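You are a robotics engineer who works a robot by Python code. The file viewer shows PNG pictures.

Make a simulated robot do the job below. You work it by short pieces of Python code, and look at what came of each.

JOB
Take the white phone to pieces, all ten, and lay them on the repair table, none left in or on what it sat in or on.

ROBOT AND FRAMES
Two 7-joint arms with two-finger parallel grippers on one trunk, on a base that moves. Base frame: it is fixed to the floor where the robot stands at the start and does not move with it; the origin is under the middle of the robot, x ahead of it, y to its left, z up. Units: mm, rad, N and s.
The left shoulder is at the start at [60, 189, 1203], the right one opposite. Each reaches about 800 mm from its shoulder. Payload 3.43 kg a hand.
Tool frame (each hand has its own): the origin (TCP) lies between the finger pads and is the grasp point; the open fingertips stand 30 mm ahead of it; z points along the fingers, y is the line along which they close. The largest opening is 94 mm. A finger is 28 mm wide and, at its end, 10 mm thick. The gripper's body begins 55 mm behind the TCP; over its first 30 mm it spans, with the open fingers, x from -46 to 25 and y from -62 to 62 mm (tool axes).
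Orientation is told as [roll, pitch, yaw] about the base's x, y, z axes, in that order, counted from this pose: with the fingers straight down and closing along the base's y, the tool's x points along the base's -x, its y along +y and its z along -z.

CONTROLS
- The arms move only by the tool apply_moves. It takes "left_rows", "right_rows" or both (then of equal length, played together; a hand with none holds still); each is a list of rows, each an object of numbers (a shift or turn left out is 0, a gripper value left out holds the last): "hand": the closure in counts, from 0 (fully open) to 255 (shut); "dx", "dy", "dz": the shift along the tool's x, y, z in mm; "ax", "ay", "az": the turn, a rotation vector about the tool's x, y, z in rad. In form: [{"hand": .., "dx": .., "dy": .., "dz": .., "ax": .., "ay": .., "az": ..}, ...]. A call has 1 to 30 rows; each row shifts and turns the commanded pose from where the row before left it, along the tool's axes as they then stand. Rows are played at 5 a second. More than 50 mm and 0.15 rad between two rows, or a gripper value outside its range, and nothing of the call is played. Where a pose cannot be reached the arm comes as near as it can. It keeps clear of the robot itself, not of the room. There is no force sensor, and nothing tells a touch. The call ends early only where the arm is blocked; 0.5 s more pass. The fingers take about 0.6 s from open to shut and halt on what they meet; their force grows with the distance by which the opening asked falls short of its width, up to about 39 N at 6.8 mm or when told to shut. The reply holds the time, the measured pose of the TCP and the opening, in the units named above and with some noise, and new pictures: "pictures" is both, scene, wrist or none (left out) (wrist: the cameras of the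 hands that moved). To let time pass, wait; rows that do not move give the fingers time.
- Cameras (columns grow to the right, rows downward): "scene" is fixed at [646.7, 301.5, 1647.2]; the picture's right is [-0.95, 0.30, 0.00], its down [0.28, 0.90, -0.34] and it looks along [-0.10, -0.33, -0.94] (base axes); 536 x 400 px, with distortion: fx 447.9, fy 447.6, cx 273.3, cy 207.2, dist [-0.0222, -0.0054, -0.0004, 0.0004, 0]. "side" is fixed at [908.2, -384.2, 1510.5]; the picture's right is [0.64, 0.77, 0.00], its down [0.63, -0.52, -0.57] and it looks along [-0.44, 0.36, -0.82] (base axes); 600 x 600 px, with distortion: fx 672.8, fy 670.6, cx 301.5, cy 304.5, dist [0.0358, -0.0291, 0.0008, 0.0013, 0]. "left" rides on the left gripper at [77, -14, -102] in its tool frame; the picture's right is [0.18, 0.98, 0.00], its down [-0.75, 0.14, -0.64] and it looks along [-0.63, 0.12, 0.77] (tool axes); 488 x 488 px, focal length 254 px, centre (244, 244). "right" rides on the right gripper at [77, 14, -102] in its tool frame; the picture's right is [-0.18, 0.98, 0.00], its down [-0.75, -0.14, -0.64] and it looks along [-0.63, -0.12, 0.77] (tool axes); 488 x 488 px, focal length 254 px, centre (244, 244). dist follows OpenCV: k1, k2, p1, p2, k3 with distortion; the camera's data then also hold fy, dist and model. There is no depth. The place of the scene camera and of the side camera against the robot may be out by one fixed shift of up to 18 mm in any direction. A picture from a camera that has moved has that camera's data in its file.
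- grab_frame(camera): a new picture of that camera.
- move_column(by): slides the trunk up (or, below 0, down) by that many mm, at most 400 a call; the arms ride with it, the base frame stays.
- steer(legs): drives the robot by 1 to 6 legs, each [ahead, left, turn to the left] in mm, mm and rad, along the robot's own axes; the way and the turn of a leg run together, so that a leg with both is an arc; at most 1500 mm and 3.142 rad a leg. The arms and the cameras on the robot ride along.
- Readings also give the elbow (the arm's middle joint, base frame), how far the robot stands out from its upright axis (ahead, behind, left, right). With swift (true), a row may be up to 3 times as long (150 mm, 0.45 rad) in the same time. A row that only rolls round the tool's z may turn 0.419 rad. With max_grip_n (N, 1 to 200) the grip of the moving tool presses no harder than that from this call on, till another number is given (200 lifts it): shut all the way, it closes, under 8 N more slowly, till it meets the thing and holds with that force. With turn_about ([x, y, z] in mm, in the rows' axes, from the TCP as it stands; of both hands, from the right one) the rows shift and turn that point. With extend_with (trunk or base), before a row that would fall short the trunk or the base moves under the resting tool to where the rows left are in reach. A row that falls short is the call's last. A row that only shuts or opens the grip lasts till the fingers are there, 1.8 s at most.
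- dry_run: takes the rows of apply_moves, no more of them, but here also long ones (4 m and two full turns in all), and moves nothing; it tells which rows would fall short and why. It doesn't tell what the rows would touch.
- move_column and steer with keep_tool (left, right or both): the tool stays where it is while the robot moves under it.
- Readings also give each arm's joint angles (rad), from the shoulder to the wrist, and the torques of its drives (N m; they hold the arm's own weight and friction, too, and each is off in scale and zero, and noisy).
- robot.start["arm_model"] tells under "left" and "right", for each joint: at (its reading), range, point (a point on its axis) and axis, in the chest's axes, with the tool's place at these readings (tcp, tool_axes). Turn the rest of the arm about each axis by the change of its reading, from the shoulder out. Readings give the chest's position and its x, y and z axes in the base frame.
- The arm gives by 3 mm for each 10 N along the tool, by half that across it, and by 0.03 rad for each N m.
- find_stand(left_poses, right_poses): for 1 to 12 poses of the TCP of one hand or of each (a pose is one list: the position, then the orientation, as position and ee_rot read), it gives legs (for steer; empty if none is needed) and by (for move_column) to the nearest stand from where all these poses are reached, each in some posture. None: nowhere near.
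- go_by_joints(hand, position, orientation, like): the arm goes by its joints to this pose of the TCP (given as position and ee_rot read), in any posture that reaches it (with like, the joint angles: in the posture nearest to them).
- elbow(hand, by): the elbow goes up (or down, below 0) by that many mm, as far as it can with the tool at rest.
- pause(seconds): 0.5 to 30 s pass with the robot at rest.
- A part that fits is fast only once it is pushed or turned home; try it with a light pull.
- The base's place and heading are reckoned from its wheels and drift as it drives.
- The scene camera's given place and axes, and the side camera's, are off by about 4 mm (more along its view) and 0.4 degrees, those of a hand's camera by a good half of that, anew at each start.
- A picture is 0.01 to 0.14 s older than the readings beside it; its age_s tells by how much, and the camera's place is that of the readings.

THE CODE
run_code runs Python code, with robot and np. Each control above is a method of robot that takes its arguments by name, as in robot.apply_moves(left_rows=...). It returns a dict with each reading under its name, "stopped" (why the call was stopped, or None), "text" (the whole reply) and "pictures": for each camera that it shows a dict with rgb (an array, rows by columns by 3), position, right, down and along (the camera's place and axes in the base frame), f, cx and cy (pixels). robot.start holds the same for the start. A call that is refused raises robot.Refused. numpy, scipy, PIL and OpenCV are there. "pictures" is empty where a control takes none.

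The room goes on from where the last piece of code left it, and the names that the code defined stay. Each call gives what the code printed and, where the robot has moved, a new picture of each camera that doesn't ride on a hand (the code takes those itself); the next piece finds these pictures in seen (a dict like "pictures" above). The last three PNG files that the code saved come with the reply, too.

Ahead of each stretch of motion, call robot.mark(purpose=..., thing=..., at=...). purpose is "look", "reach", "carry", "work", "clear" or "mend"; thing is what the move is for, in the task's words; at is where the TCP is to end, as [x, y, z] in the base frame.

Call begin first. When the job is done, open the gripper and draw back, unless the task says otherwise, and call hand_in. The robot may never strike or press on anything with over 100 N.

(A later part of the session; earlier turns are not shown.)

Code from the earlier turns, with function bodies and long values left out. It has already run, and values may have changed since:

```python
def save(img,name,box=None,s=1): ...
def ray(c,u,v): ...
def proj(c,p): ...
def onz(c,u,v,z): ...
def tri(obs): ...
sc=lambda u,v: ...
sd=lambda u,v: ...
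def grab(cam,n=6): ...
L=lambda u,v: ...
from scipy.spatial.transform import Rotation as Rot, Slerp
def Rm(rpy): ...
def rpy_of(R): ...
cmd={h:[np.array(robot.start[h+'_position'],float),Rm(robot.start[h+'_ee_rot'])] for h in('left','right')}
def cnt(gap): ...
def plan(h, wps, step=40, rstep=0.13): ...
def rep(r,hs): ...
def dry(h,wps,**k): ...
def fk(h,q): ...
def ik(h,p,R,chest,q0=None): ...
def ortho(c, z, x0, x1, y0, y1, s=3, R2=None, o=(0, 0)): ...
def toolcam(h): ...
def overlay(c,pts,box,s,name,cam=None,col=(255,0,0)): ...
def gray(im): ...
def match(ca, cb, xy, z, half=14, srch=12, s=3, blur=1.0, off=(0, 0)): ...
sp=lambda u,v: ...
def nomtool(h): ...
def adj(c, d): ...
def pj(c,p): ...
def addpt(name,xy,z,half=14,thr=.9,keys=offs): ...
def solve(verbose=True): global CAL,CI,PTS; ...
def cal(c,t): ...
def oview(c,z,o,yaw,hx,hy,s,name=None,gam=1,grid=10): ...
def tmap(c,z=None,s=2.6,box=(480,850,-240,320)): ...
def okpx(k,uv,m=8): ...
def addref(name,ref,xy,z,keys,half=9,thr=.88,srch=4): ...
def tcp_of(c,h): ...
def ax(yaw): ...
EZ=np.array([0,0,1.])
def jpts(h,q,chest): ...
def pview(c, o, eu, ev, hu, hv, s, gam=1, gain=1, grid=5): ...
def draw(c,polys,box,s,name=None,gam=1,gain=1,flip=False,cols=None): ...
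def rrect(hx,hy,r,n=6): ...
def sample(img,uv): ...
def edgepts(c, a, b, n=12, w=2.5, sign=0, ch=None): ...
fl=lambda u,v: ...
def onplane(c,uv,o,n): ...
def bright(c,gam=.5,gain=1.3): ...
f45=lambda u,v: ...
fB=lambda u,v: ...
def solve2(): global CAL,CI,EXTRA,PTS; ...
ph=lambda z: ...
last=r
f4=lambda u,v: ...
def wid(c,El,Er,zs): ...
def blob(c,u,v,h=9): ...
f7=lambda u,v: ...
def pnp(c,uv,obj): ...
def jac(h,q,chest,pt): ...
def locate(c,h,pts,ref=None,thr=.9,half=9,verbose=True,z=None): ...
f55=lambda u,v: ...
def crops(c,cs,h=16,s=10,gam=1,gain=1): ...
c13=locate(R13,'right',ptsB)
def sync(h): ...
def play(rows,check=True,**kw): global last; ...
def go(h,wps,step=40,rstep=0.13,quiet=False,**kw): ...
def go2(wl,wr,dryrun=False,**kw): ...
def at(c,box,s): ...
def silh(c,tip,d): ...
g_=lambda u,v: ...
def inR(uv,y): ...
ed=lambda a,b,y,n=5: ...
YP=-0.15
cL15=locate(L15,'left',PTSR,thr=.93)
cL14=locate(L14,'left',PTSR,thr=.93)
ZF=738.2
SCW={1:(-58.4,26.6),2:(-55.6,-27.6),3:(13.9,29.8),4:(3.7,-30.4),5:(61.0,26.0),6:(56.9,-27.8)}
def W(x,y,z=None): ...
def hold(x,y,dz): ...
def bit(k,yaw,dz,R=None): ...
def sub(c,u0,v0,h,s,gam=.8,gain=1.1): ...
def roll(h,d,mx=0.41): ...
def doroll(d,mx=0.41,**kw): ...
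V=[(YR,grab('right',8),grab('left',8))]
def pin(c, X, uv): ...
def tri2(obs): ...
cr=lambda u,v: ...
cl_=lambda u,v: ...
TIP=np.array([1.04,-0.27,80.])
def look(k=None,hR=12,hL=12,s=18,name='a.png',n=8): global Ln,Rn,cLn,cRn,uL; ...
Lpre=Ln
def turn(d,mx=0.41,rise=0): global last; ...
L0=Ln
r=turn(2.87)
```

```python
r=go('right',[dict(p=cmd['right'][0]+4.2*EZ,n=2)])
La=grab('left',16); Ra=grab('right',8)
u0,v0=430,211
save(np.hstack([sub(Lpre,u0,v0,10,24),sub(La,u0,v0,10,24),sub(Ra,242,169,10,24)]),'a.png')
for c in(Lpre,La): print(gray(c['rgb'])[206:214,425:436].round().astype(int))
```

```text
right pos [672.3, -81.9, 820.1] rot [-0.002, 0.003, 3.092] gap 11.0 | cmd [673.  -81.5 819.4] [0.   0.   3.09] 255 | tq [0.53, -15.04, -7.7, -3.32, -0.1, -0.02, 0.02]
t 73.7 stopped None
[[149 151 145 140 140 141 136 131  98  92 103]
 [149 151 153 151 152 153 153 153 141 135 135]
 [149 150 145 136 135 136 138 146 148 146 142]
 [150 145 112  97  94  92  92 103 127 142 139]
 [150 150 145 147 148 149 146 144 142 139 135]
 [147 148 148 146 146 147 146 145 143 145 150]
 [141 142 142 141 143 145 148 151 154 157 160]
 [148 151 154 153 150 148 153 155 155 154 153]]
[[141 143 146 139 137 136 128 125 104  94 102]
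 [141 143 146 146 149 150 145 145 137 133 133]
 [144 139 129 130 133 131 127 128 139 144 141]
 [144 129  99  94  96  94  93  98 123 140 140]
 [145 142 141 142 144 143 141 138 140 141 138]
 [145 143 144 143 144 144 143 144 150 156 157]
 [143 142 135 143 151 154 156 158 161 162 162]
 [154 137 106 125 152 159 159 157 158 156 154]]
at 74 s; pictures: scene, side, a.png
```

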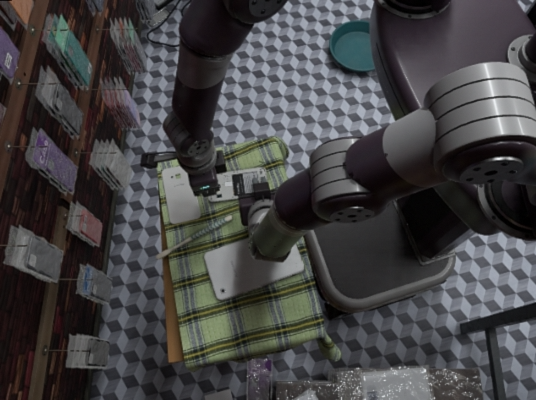

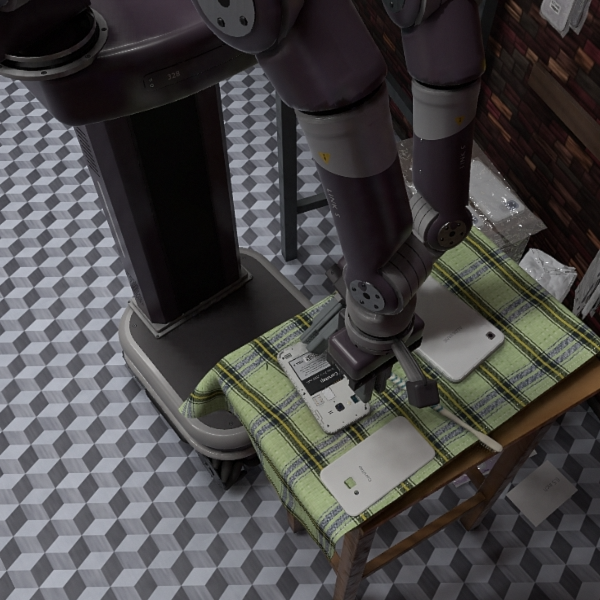

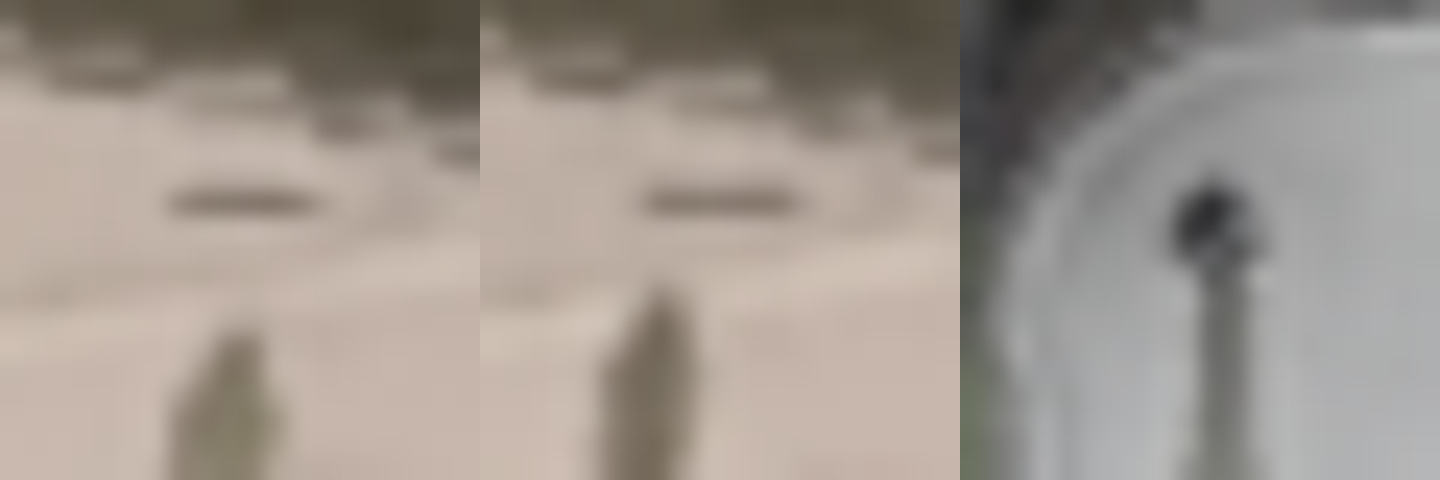

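```python
def greenrow(c):
    im=c['rgb'].astype(float)[235:290,405:445]; g=im[...,1]-.5*(im[...,0]+im[...,2]); m=g>25
    cols=np.nonzero(m.sum(0)>8)[0]; cc=int(cols.mean()); pr=g[:,cc-1:cc+2].mean(1); half=np.percentile(pr,80)/2
    i=np.nonzero(pr>half)[0]; a,b=i[0],i[-1]
    return round(235+a-(pr[a]-half)/(pr[a]-pr[a-1]),2),round(235+b+(pr[b]-half)/(pr[b]-pr[b+1]),2),cc+405
for n,c in(('pre',Lpre),('in',L0),('after',Ln),('lifted',La)): print(n,greenrow(c))
def scrv(c,k,s=50,h=3.5): return oview(c,ZF,W(*SCW[k])[:2],YP,h,h,s,gam=.8,grid=0)
c13b=dict(c13); c13b['position']=c13['position']
rows=[np.hstack([scrv(c,k,40) for k in range(1,7)]) for c in(c13,cL14,cL15)]
save(np.vstack(rows),'a.png')
save(bright(La,.7,1.2)[::-1,::-1],'b.png',(488-445,488-225,488-205,488-140),7)
```

```text
pre (np.float64(257.57), np.float64(277.56), 420)
in (np.float64(251.89), np.float64(271.92), 422)
after (np.float64(252.03), np.float64(272.04), 421)
lifted (np.float64(256.06), np.float64(276.08), 418)
at 74 s; pictures: a.png, b.png
```

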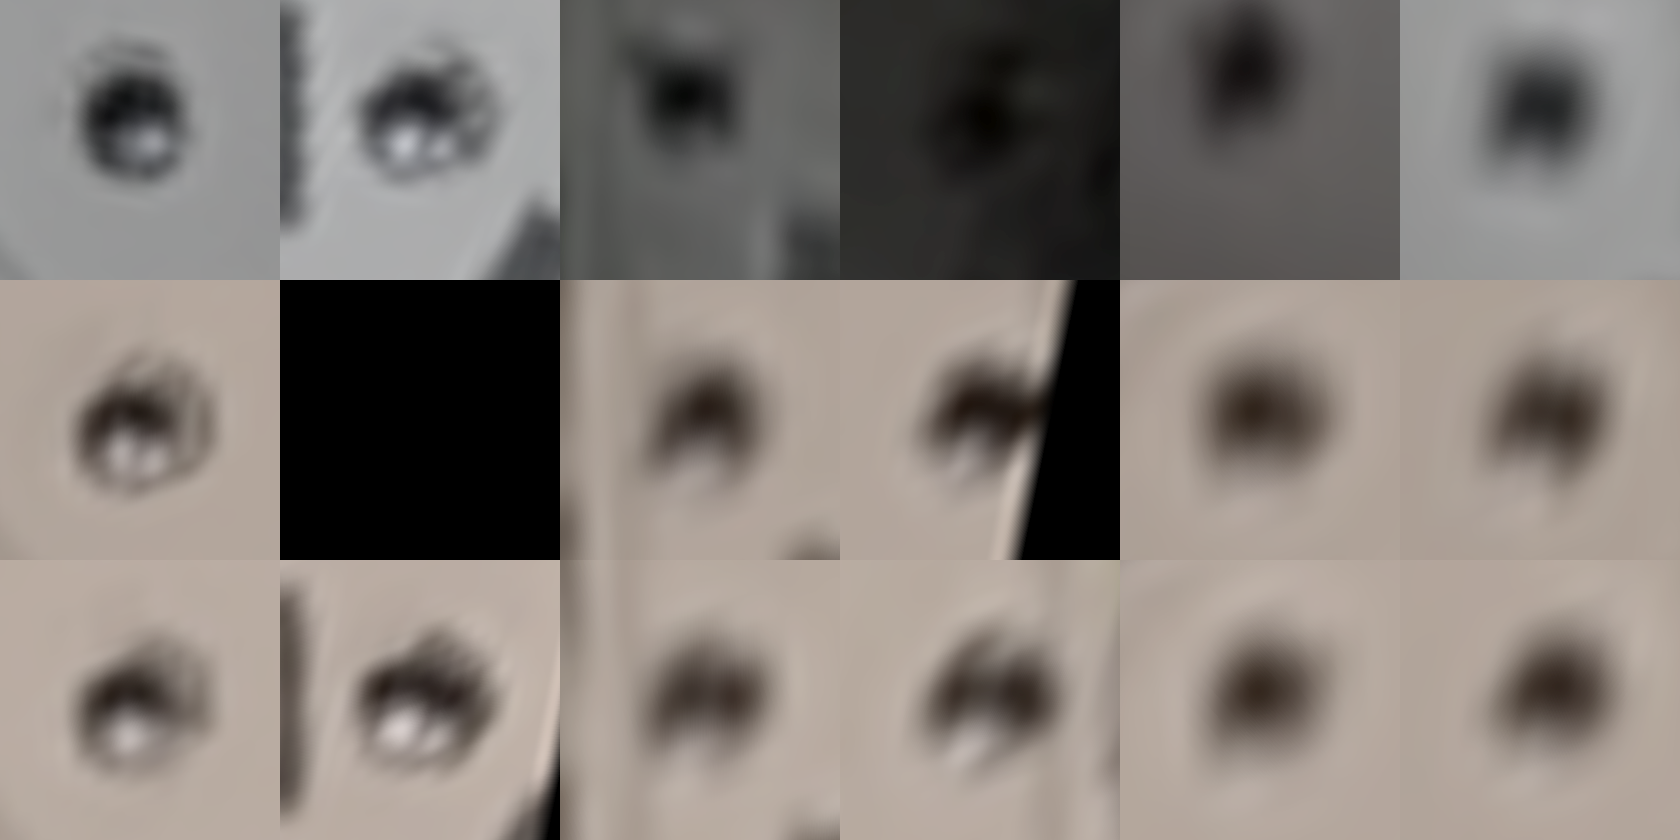

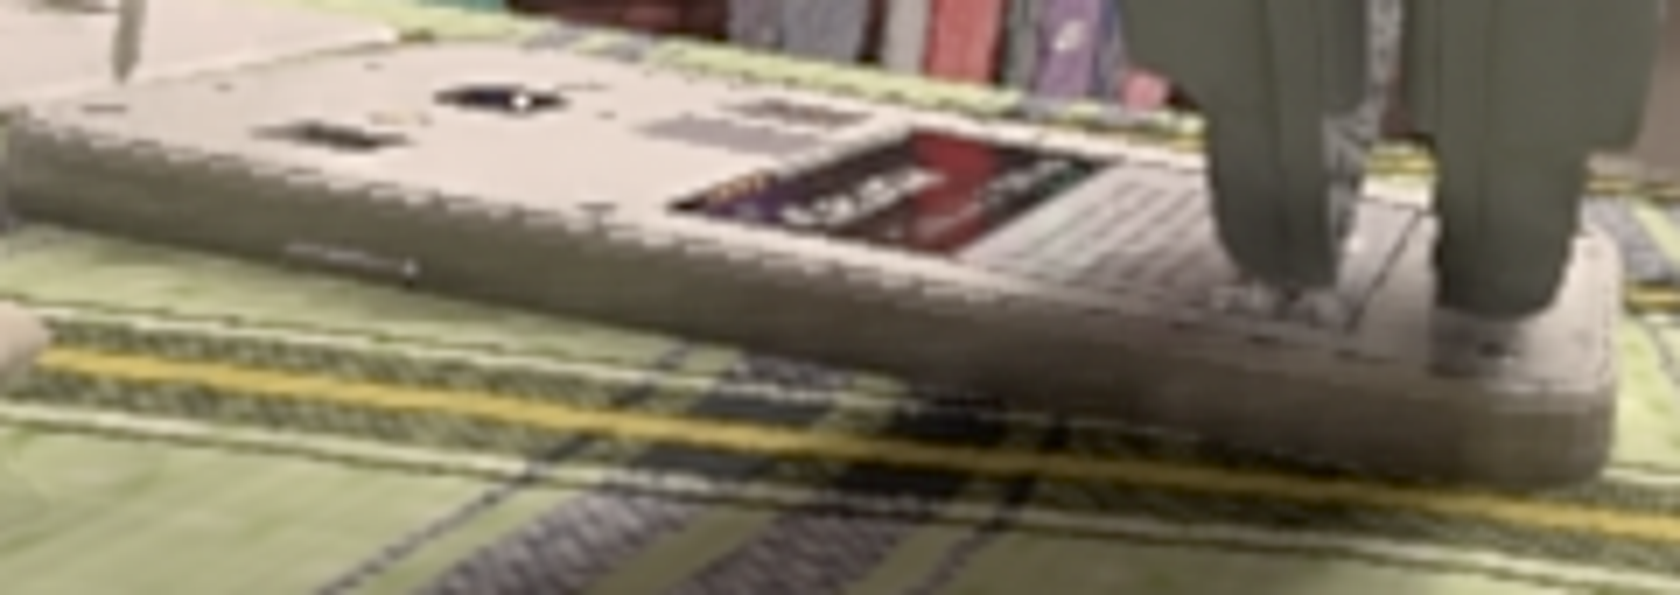

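```python
r=turn(-5.72)
look(5);
```

```text
right pos [674.6, -81.7, 821.1] rot [0.003, 0.0, -2.632] gap 11.0 | cmd [673.3 -82.  819.4] [ 0.    0.   -2.63] 255 | tq [0.3, -15.79, -7.68, -3.38, -0.03, -0.08, -0.09]
t 77.2 stopped None
left crop centre [433 214]
at 77 s; pictures: scene, side, a.png
```

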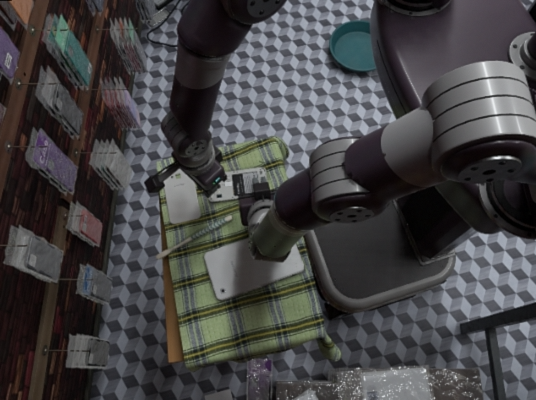

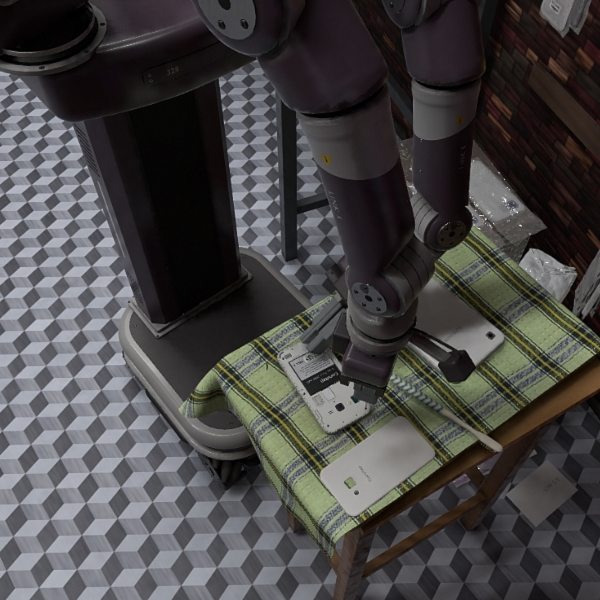

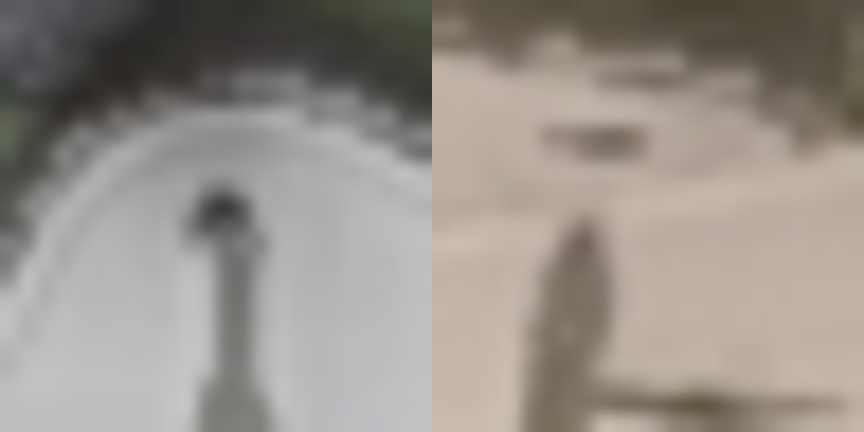

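```python
r=go('right',[dict(p=cmd['right'][0]+[0.3,0.2,-5.5],n=4)])
i1=look(5); g1=greenrow(Ln)
r=turn(5.72)
i2=look(5); print(g1,greenrow(Ln))
save(np.vstack([i1,i2]),'a.png')
```

```text
right pos [674.3, -80.7, 816.5] rot [0.005, 0.002, -2.63] gap 11.0 | cmd [673.6 -81.8 813.9] [ 0.    0.   -2.63] 255 | tq [-0.11, -13.41, -6.79, -3.04, -0.05, -0.15, 0.01]
t 78.0 stopped None
left crop centre [433 213]
right pos [673.0, -80.9, 817.6] rot [-0.002, 0.002, 3.092] gap 11.0 | cmd [673.3 -81.3 813.9] [0.   0.   3.09] 255 | tq [0.43, -13.82, -6.28, -2.63, -0.24, -0.28, 0.14]
t 81.5 stopped None
left crop centre [433 213]
(np.float64(252.24), np.float64(272.22), 423) (np.float64(252.58), np.float64(272.54), 422)
at 81 s; pictures: scene, side, a.png
```

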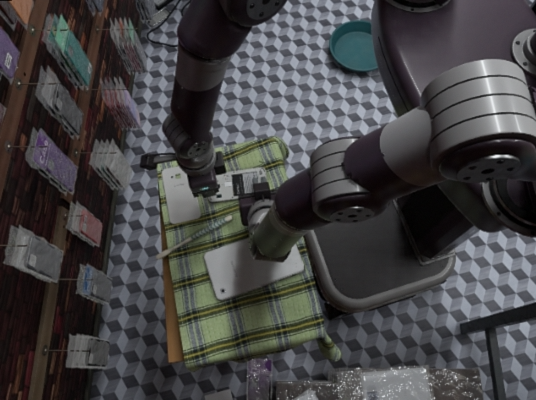

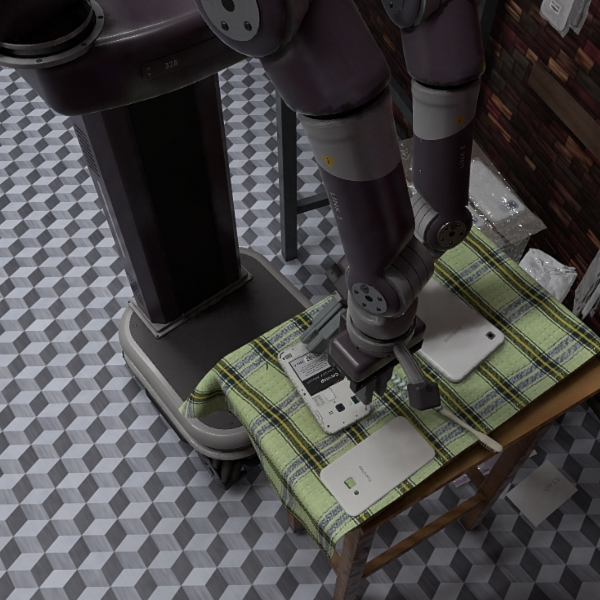

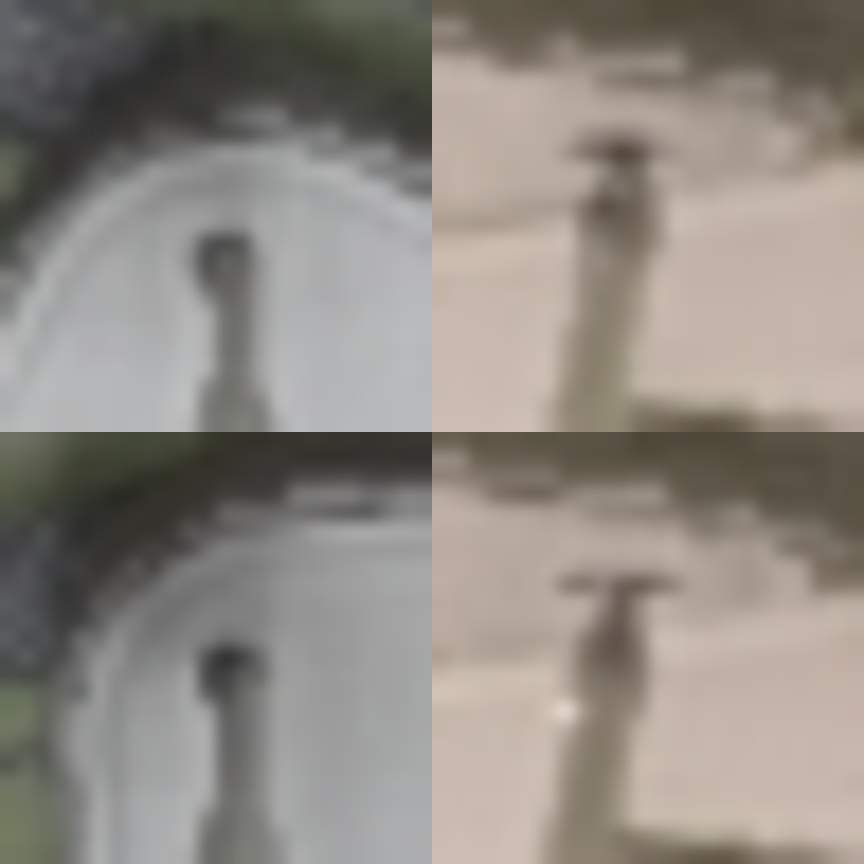

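```python
r=go('right',[dict(p=cmd['right'][0]+5.8*EZ,n=2)])
Lb=grab('left',16); Rb=grab('right',12)
save(np.vstack([np.hstack([sub(Lpre,u0,v0,10,24),sub(La,u0,v0,10,24),sub(Lb,u0,v0,10,24)]),np.hstack([sub(V[2][1],242,169,10,24),sub(Ra,242,169,10,24),sub(Rb,242,169,10,24)])]),'a.png')
print(gray(Lb['rgb'])[206:214,425:436].round().astype(int))
```

```text
right pos [672.8, -81.0, 819.6] rot [-0.003, 0.003, 3.086] gap 11.0 | cmd [673.3 -81.3 819.7] [0.   0.   3.09] 255 | tq [0.35, -15.42, -7.61, -3.06, -0.06, -0.02, 0.0]
t 82.2 stopped None
[[145 145 145 143 140 113 101  93  88  83  90]
 [154 154 155 155 157 148 142 138 130 127 122]
 [150 151 150 151 154 153 148 147 145 143 135]
 [150 149 128 109 116 111 100 103 131 145 141]
 [150 151 135  98  85  82  77  88 127 144 140]
 [147 150 151 147 145 146 147 145 144 142 138]
 [146 144 146 148 145 147 151 155 157 156 155]
 [151 153 157 156 153 156 157 158 159 156 154]]
at 82 s; pictures: scene, side, a.png
```

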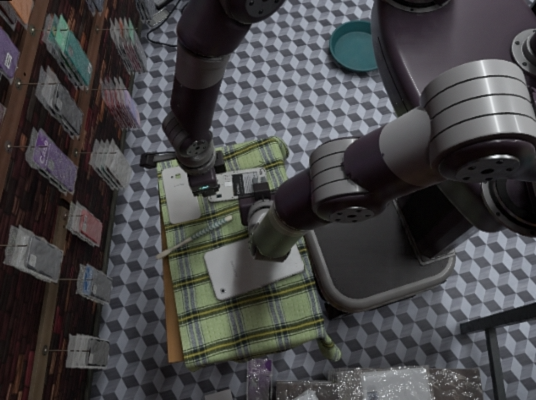

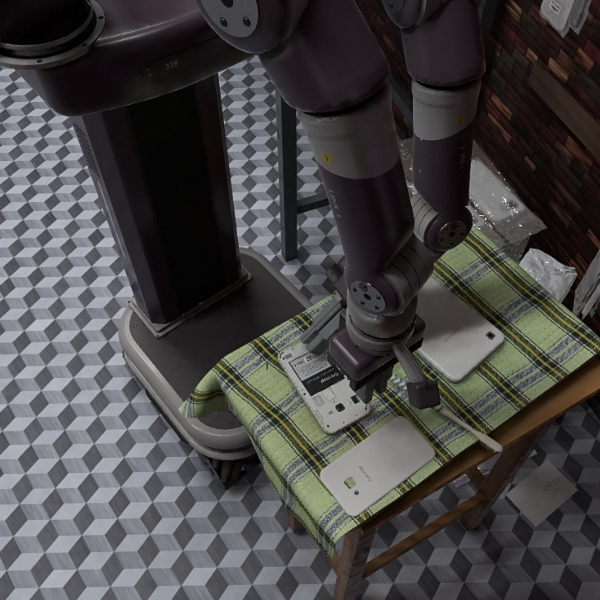

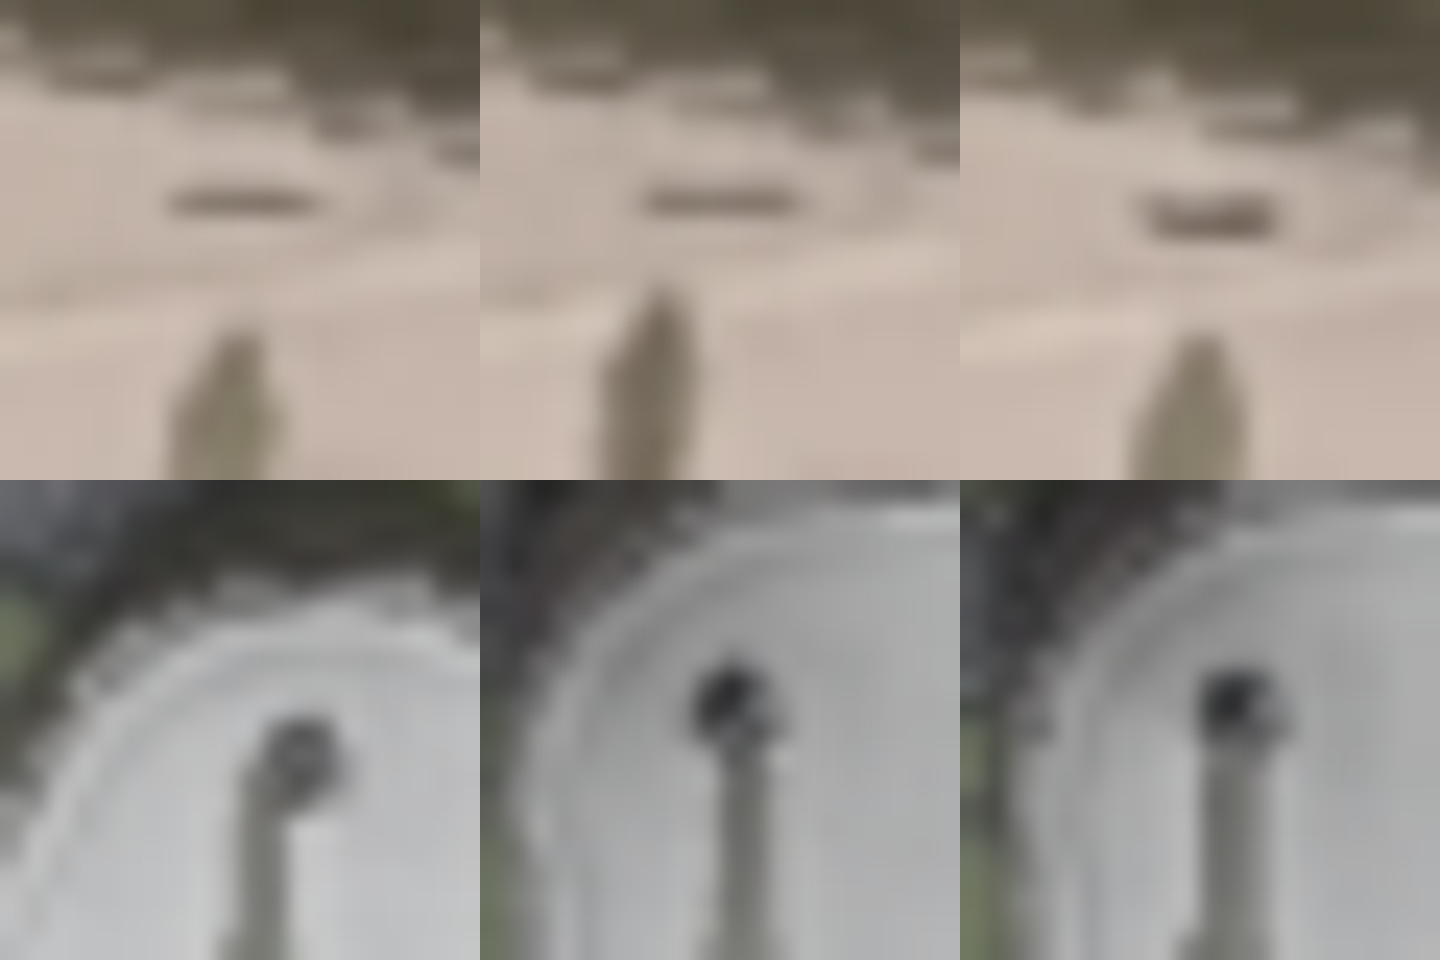

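```python
r=turn(-5.72)
look(5);
```

```text
right pos [673.2, -81.1, 819.4] rot [-0.004, -0.001, -2.633] gap 11.0 | cmd [673.6 -81.8 819.7] [ 0.    0.   -2.63] 255 | tq [0.1, -15.71, -7.27, -2.86, -0.11, -0.14, -0.03]
t 85.5 stopped None
left crop centre [433 214]
at 85 s; pictures: scene, side, a.png
```

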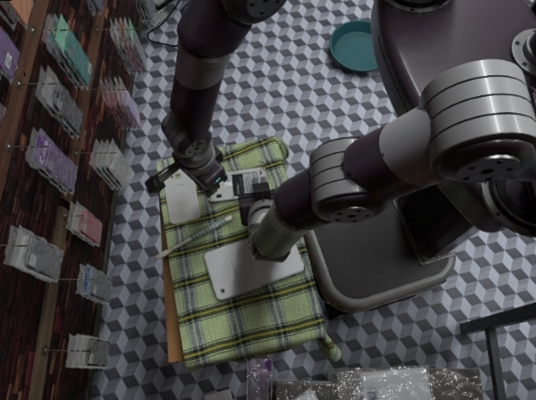

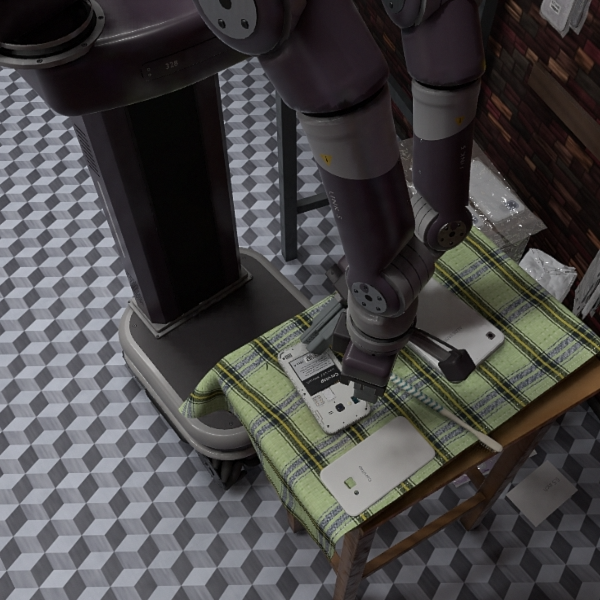

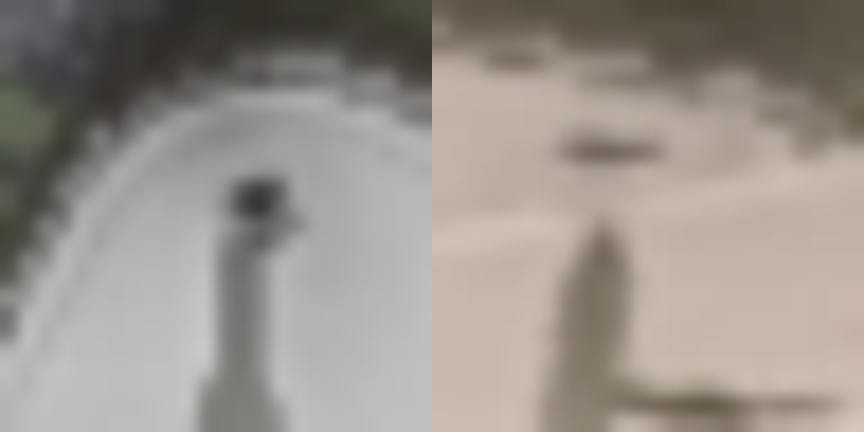

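```python
TIP=np.array([1.04,0.0,80.])
r=go('right',[dict(p=cmd['right'][0]+[0.6,-0.65,-5.3],n=4)])
i1=look(5); g1=greenrow(Ln)
r=turn(5.72)
i2=look(5); print(g1,greenrow(Ln))
r=go('right',[dict(p=cmd['right'][0]+5.8*EZ,n=2)])
i3=look(5)
save(np.vstack([i1,i2,i3]),'a.png')
```

```text
right pos [674.7, -81.0, 817.2] rot [-0.004, -0.001, -2.629] gap 11.0 | cmd [674.2 -82.5 814.4] [ 0.    0.   -2.63] 255 | tq [1.18, -13.47, -6.58, -3.22, -0.11, -0.36, -0.06]
t 86.4 stopped None
left crop centre [433 213]
right pos [674.6, -80.9, 817.5] rot [-0.001, 0.001, 3.09] gap 11.0 | cmd [674.1 -81.9 814.4] [0.   0.   3.09] 255 | tq [0.95, -14.21, -6.77, -2.92, -0.16, -0.32, 0.05]
t 89.8 stopped None
left crop centre [433 213]
(np.float64(252.92), np.float64(273.01), 424) (np.float64(252.87), np.float64(272.91), 423)
right pos [674.3, -81.6, 821.6] rot [-0.001, 0.001, 3.09] gap 11.0 | cmd [674.1 -81.9 820.2] [0.   0.   3.09] 255 | tq [0.3, -15.14, -7.83, -3.31, -0.08, -0.01, 0.02]
t 90.5 stopped None
left crop centre [433 213]
at 91 s; pictures: scene, side, a.png
```

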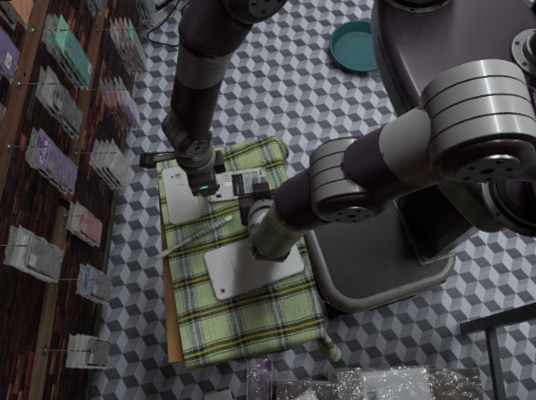

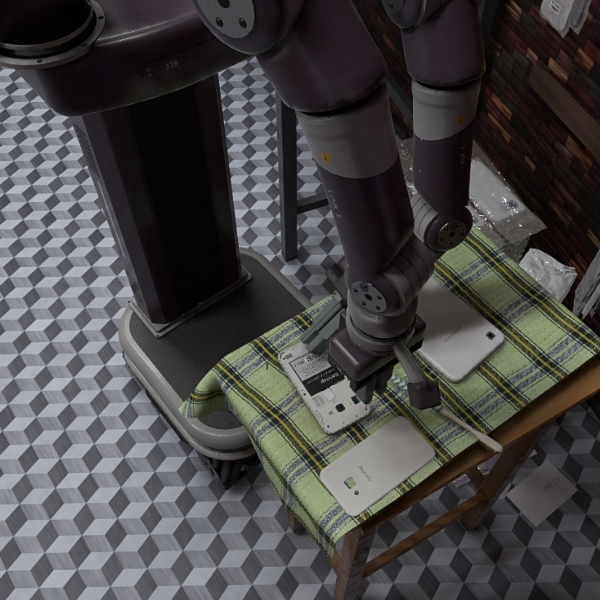

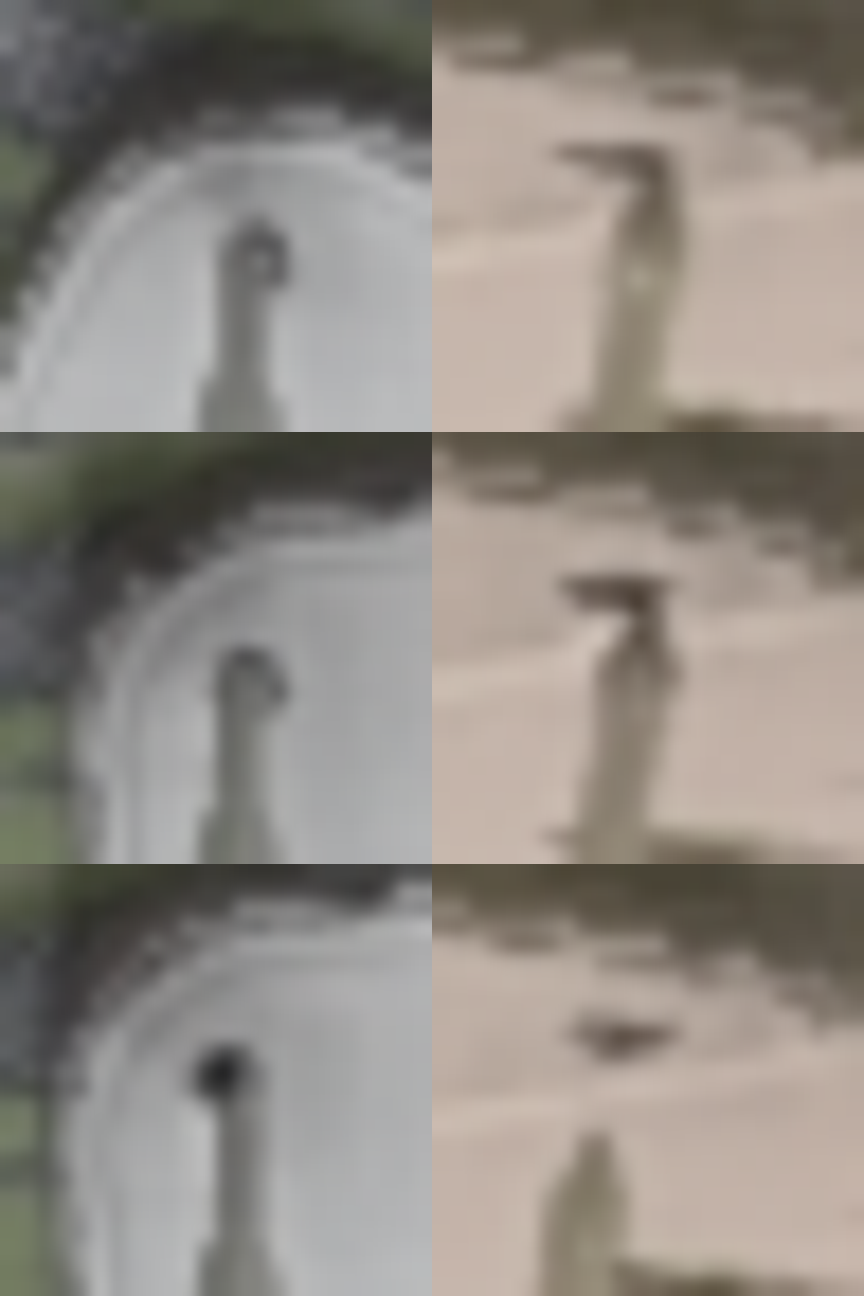

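```python
r=turn(-5.72)
r=go('right',[dict(p=cmd['right'][0]+[-0.5,0,-1.6],n=2)])
look(5); print(greenrow(Ln))
```

```text
right pos [673.5, -82.4, 821.7] rot [-0.006, 0.002, -2.631] gap 11.0 | cmd [674.2 -82.5 820.2] [ 0.    0.   -2.63] 255 | tq [0.03, -15.76, -7.64, -3.14, -0.09, -0.06, -0.02]
t 93.7 stopped None
right pos [673.6, -81.5, 820.0] rot [-0.005, 0.0, -2.628] gap 11.0 | cmd [673.7 -82.5 818.6] [ 0.    0.   -2.63] 255 | tq [0.3, -15.21, -7.44, -3.43, 0.04, -0.18, -0.05]
t 94.4 stopped None
left crop centre [433 213]
(np.float64(256.57), np.float64(276.6), 421)
at 94 s; pictures: scene, side, a.png
```

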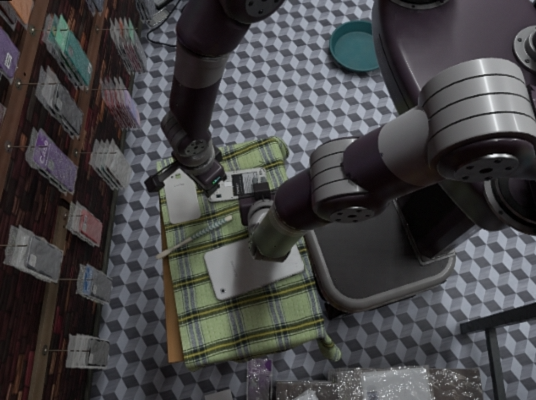

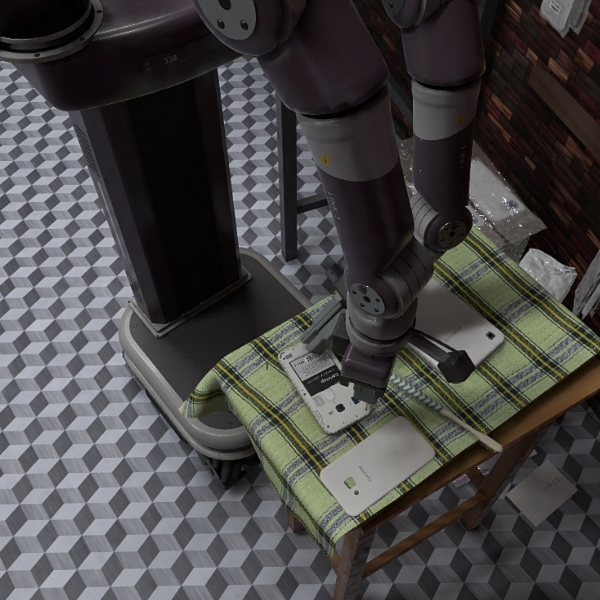

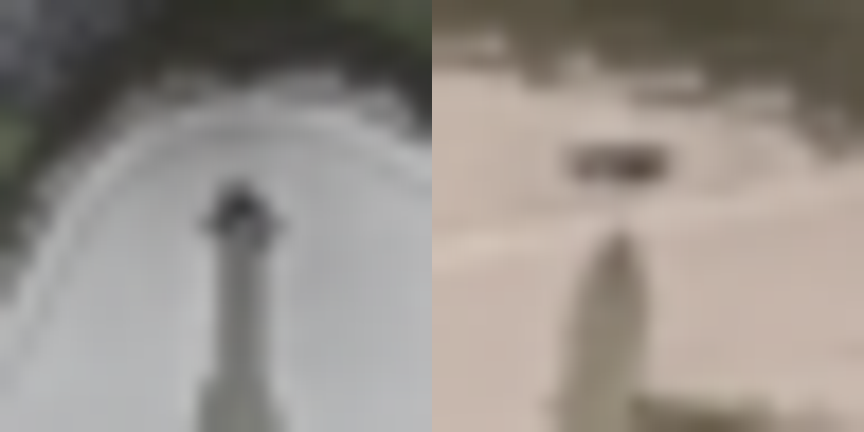

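```python
def stroke(k,d,lift=5.0):
    r=go('right',[dict(p=cmd['right'][0]+d,n=3)])
    i1=look(k); g1=greenrow(Ln) if k==5 else 0
    r=turn(5.72)
    i2=look(k); print(g1,greenrow(Ln) if k==5 else 0)
    r=go('right',[dict(p=cmd['right'][0]+lift*EZ,n=2)])
    i3=look(k)
    save(np.vstack([i1,i2,i3]),'a.png')
stroke(5,[-0.4,0,-3.8])
```

```text
right pos [673.4, -81.3, 817.1] rot [-0.005, 0.002, -2.628] gap 11.0 | cmd [673.3 -82.5 814.8] [ 0.    0.   -2.63] 255 | tq [0.86, -13.43, -5.7, -2.22, -0.15, -0.27, 0.02]
t 95.3 stopped None
left crop centre [433 213]
right pos [674.9, -80.6, 818.2] rot [0.0, -0.003, 3.085] gap 11.0 | cmd [673.2 -81.9 814.8] [0.   0.   3.09] 255 | tq [0.71, -13.87, -6.18, -2.64, 0.03, -0.36, -0.06]
t 98.4 stopped None
left crop centre [433 213]
(np.float64(252.63), np.float64(272.73), 422) (np.float64(253.53), np.float64(273.6), 424)
right pos [672.4, -81.2, 821.6] rot [-0.002, -0.003, 3.086] gap 11.0 | cmd [673.2 -81.9 819.8] [0.   0.   3.09] 255 | tq [0.76, -15.8, -7.76, -3.26, 0.03, 0.0, -0.06]
t 99.3 stopped None
left crop centre [433 213]
at 99 s; pictures: scene, side, a.png
```

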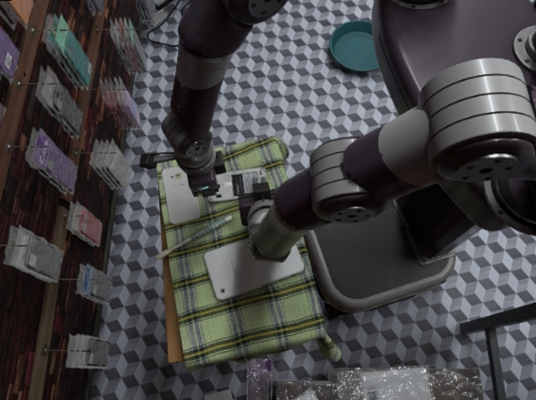

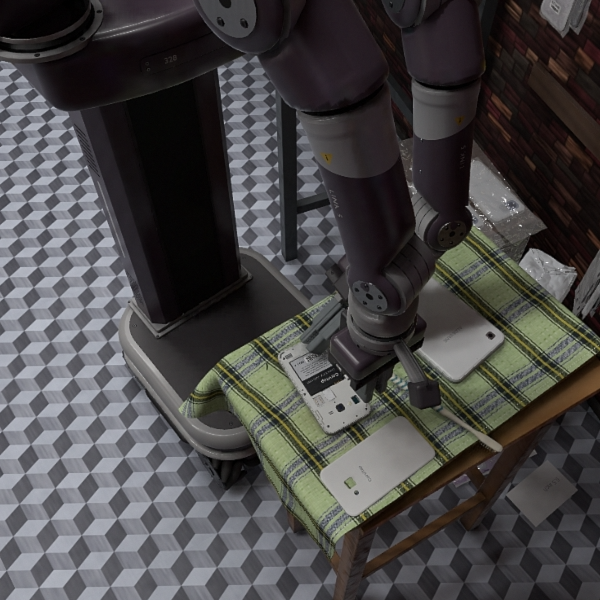

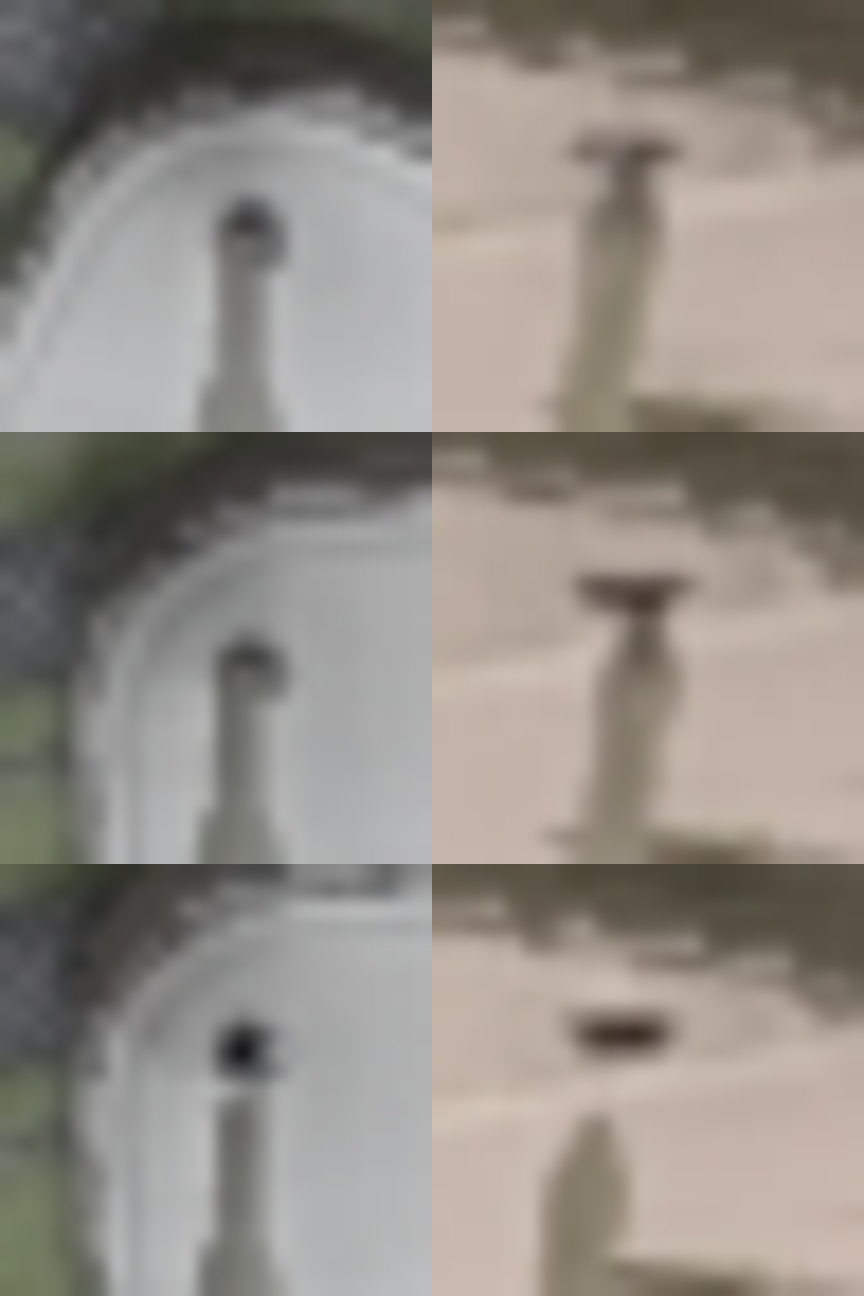

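```python
Y0=-2.63; SW=5.72
def tiprows(steps):
    # steps: ('m',world shift,n) or ('r',angle); all about the bit's tip
    p,R=cmd['right']; t_=p+R@TIP; rows=[]
    for s in steps:
        if s[0]=='m':
            d=R.T@np.array(s[1],float)/s[2]; rows+=[dict(dx=float(d[0]),dy=float(d[1]),dz=float(d[2]))]*s[2]; t_=t_+np.array(s[1],float)
        else:
            rows+=roll('right',s[1],0.415); R=R@Rot.from_rotvec([0,0,-s[1]]).as_matrix()
    return rows,t_-R@TIP,R
def tipgo(steps,quiet=False):
    rows,p,R=tiprows(steps); ta=[float(v) for v in TIP]
    tx=robot.dry_run(right_rows=rows,turn_about=ta)['text']; assert 'every row' in tx,tx
    r=play({'right':rows},check=False,turn_about=ta); cmd['right']=[p,R]
    if not quiet: rep(r,['right'])
    return r
def tipnow(): return cmd['right'][0]+cmd['right'][1]@TIP
AIM=np.array([673.3,-82.5,814.8])+Rm([0,0,Y0])@TIP; print(AIM)
def cycle(k,aim,lift=5.0):
    tipgo([('r',-SW),('m',aim+[0,0,3.6]-tipnow(),1),('m',[0,0,-3.6],3)])
    i1=look(k); g1=greenrow(Ln) if k==5 else 0
    tipgo([('r',SW),('m',[0,0,lift],2)])
    i2=look(k); print(g1)
    return np.hstack([i1,i2])
ims=[cycle(5,AIM+[0,0,0.4])]
save(np.vstack(ims),'a.png')
```

```text
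[674.20684454 -81.99085073 734.8       ]
right pos [674.0, -81.5, 816.7] rot [-0.002, -0.002, -2.63] gap 11.0 | cmd [673.3 -82.5 815.2] [ 0.    0.   -2.63] 255 | tq [0.1, -13.53, -6.78, -3.28, -0.07, -0.65, 0.01]
t 103.2 stopped None
left crop centre [433 213]
right pos [673.0, -80.8, 821.4] rot [0.004, -0.002, 3.088] gap 11.0 | cmd [673.2 -81.9 820.2] [0.   0.   3.09] 255 | tq [0.36, -15.64, -7.42, -2.99, -0.07, -0.02, 0.01]
t 106.6 stopped None
left crop centre [433 213]
(np.float64(253.21), np.float64(273.32), 422)
at 107 s; pictures: scene, side, a.png
```

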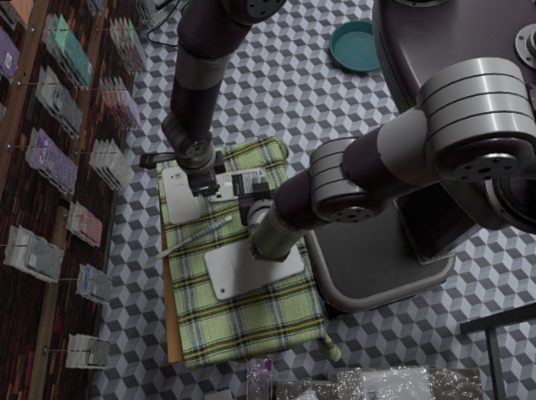

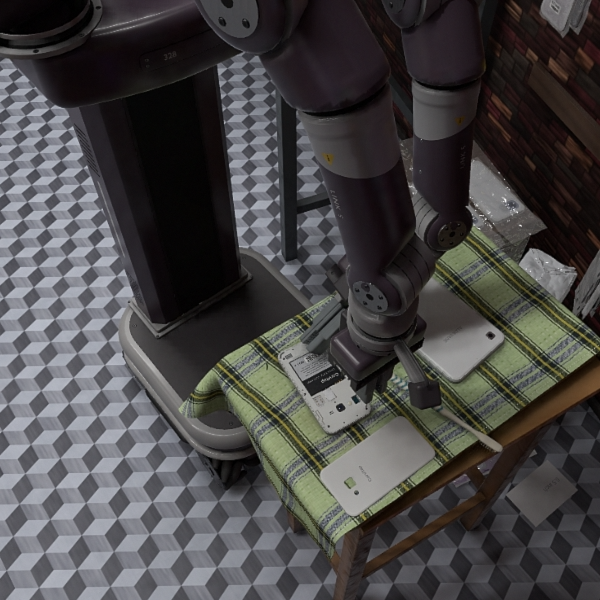

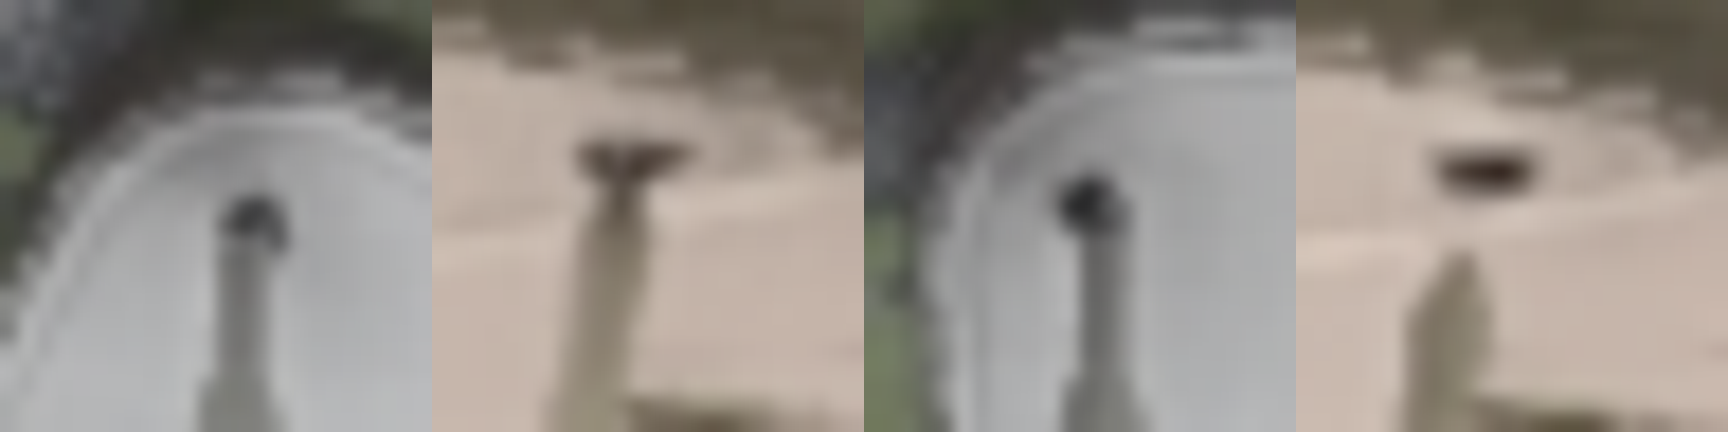

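```python
ims=[cycle(5,AIM+[0.2,0,0.8]),cycle(5,AIM+[0.2,0,1.1])]
save(np.vstack(ims),'a.png')
```

```text
right pos [673.4, -81.4, 817.4] rot [0.001, 0.004, -2.635] gap 11.0 | cmd [673.5 -82.5 815.6] [ 0.    0.   -2.63] 255 | tq [0.15, -13.4, -6.74, -3.06, -0.01, -0.36, -0.02]
t 110.5 stopped None
left crop centre [433 213]
right pos [674.9, -81.4, 821.5] rot [-0.003, 0.002, 3.086] gap 11.0 | cmd [673.4 -81.9 820.6] [0.   0.   3.09] 255 | tq [0.53, -15.55, -7.4, -3.05, -0.02, -0.07, -0.06]
t 114.1 stopped None
left crop centre [433 213]
(np.float64(253.67), np.float64(273.75), 421)
right pos [675.0, -81.8, 819.8] rot [-0.002, -0.002, -2.634] gap 11.0 | cmd [673.5 -82.5 815.9] [ 0.    0.   -2.63] 255 | tq [-0.1, -13.12, -6.5, -2.97, 0.0, -0.23, -0.03]
t 118.0 stopped None
left crop centre [433 213]
right pos [674.6, -81.1, 822.4] rot [0.001, -0.001, 3.092] gap 11.0 | cmd [673.4 -81.9 820.9] [0.   0.   3.09] 255 | tq [0.08, -15.53, -7.63, -2.91, -0.1, 0.02, 0.0]
t 121.6 stopped None
left crop centre [433 213]
(np.float64(254.37), np.float64(274.4), 423)
at 122 s; pictures: scene, side, a.png
```

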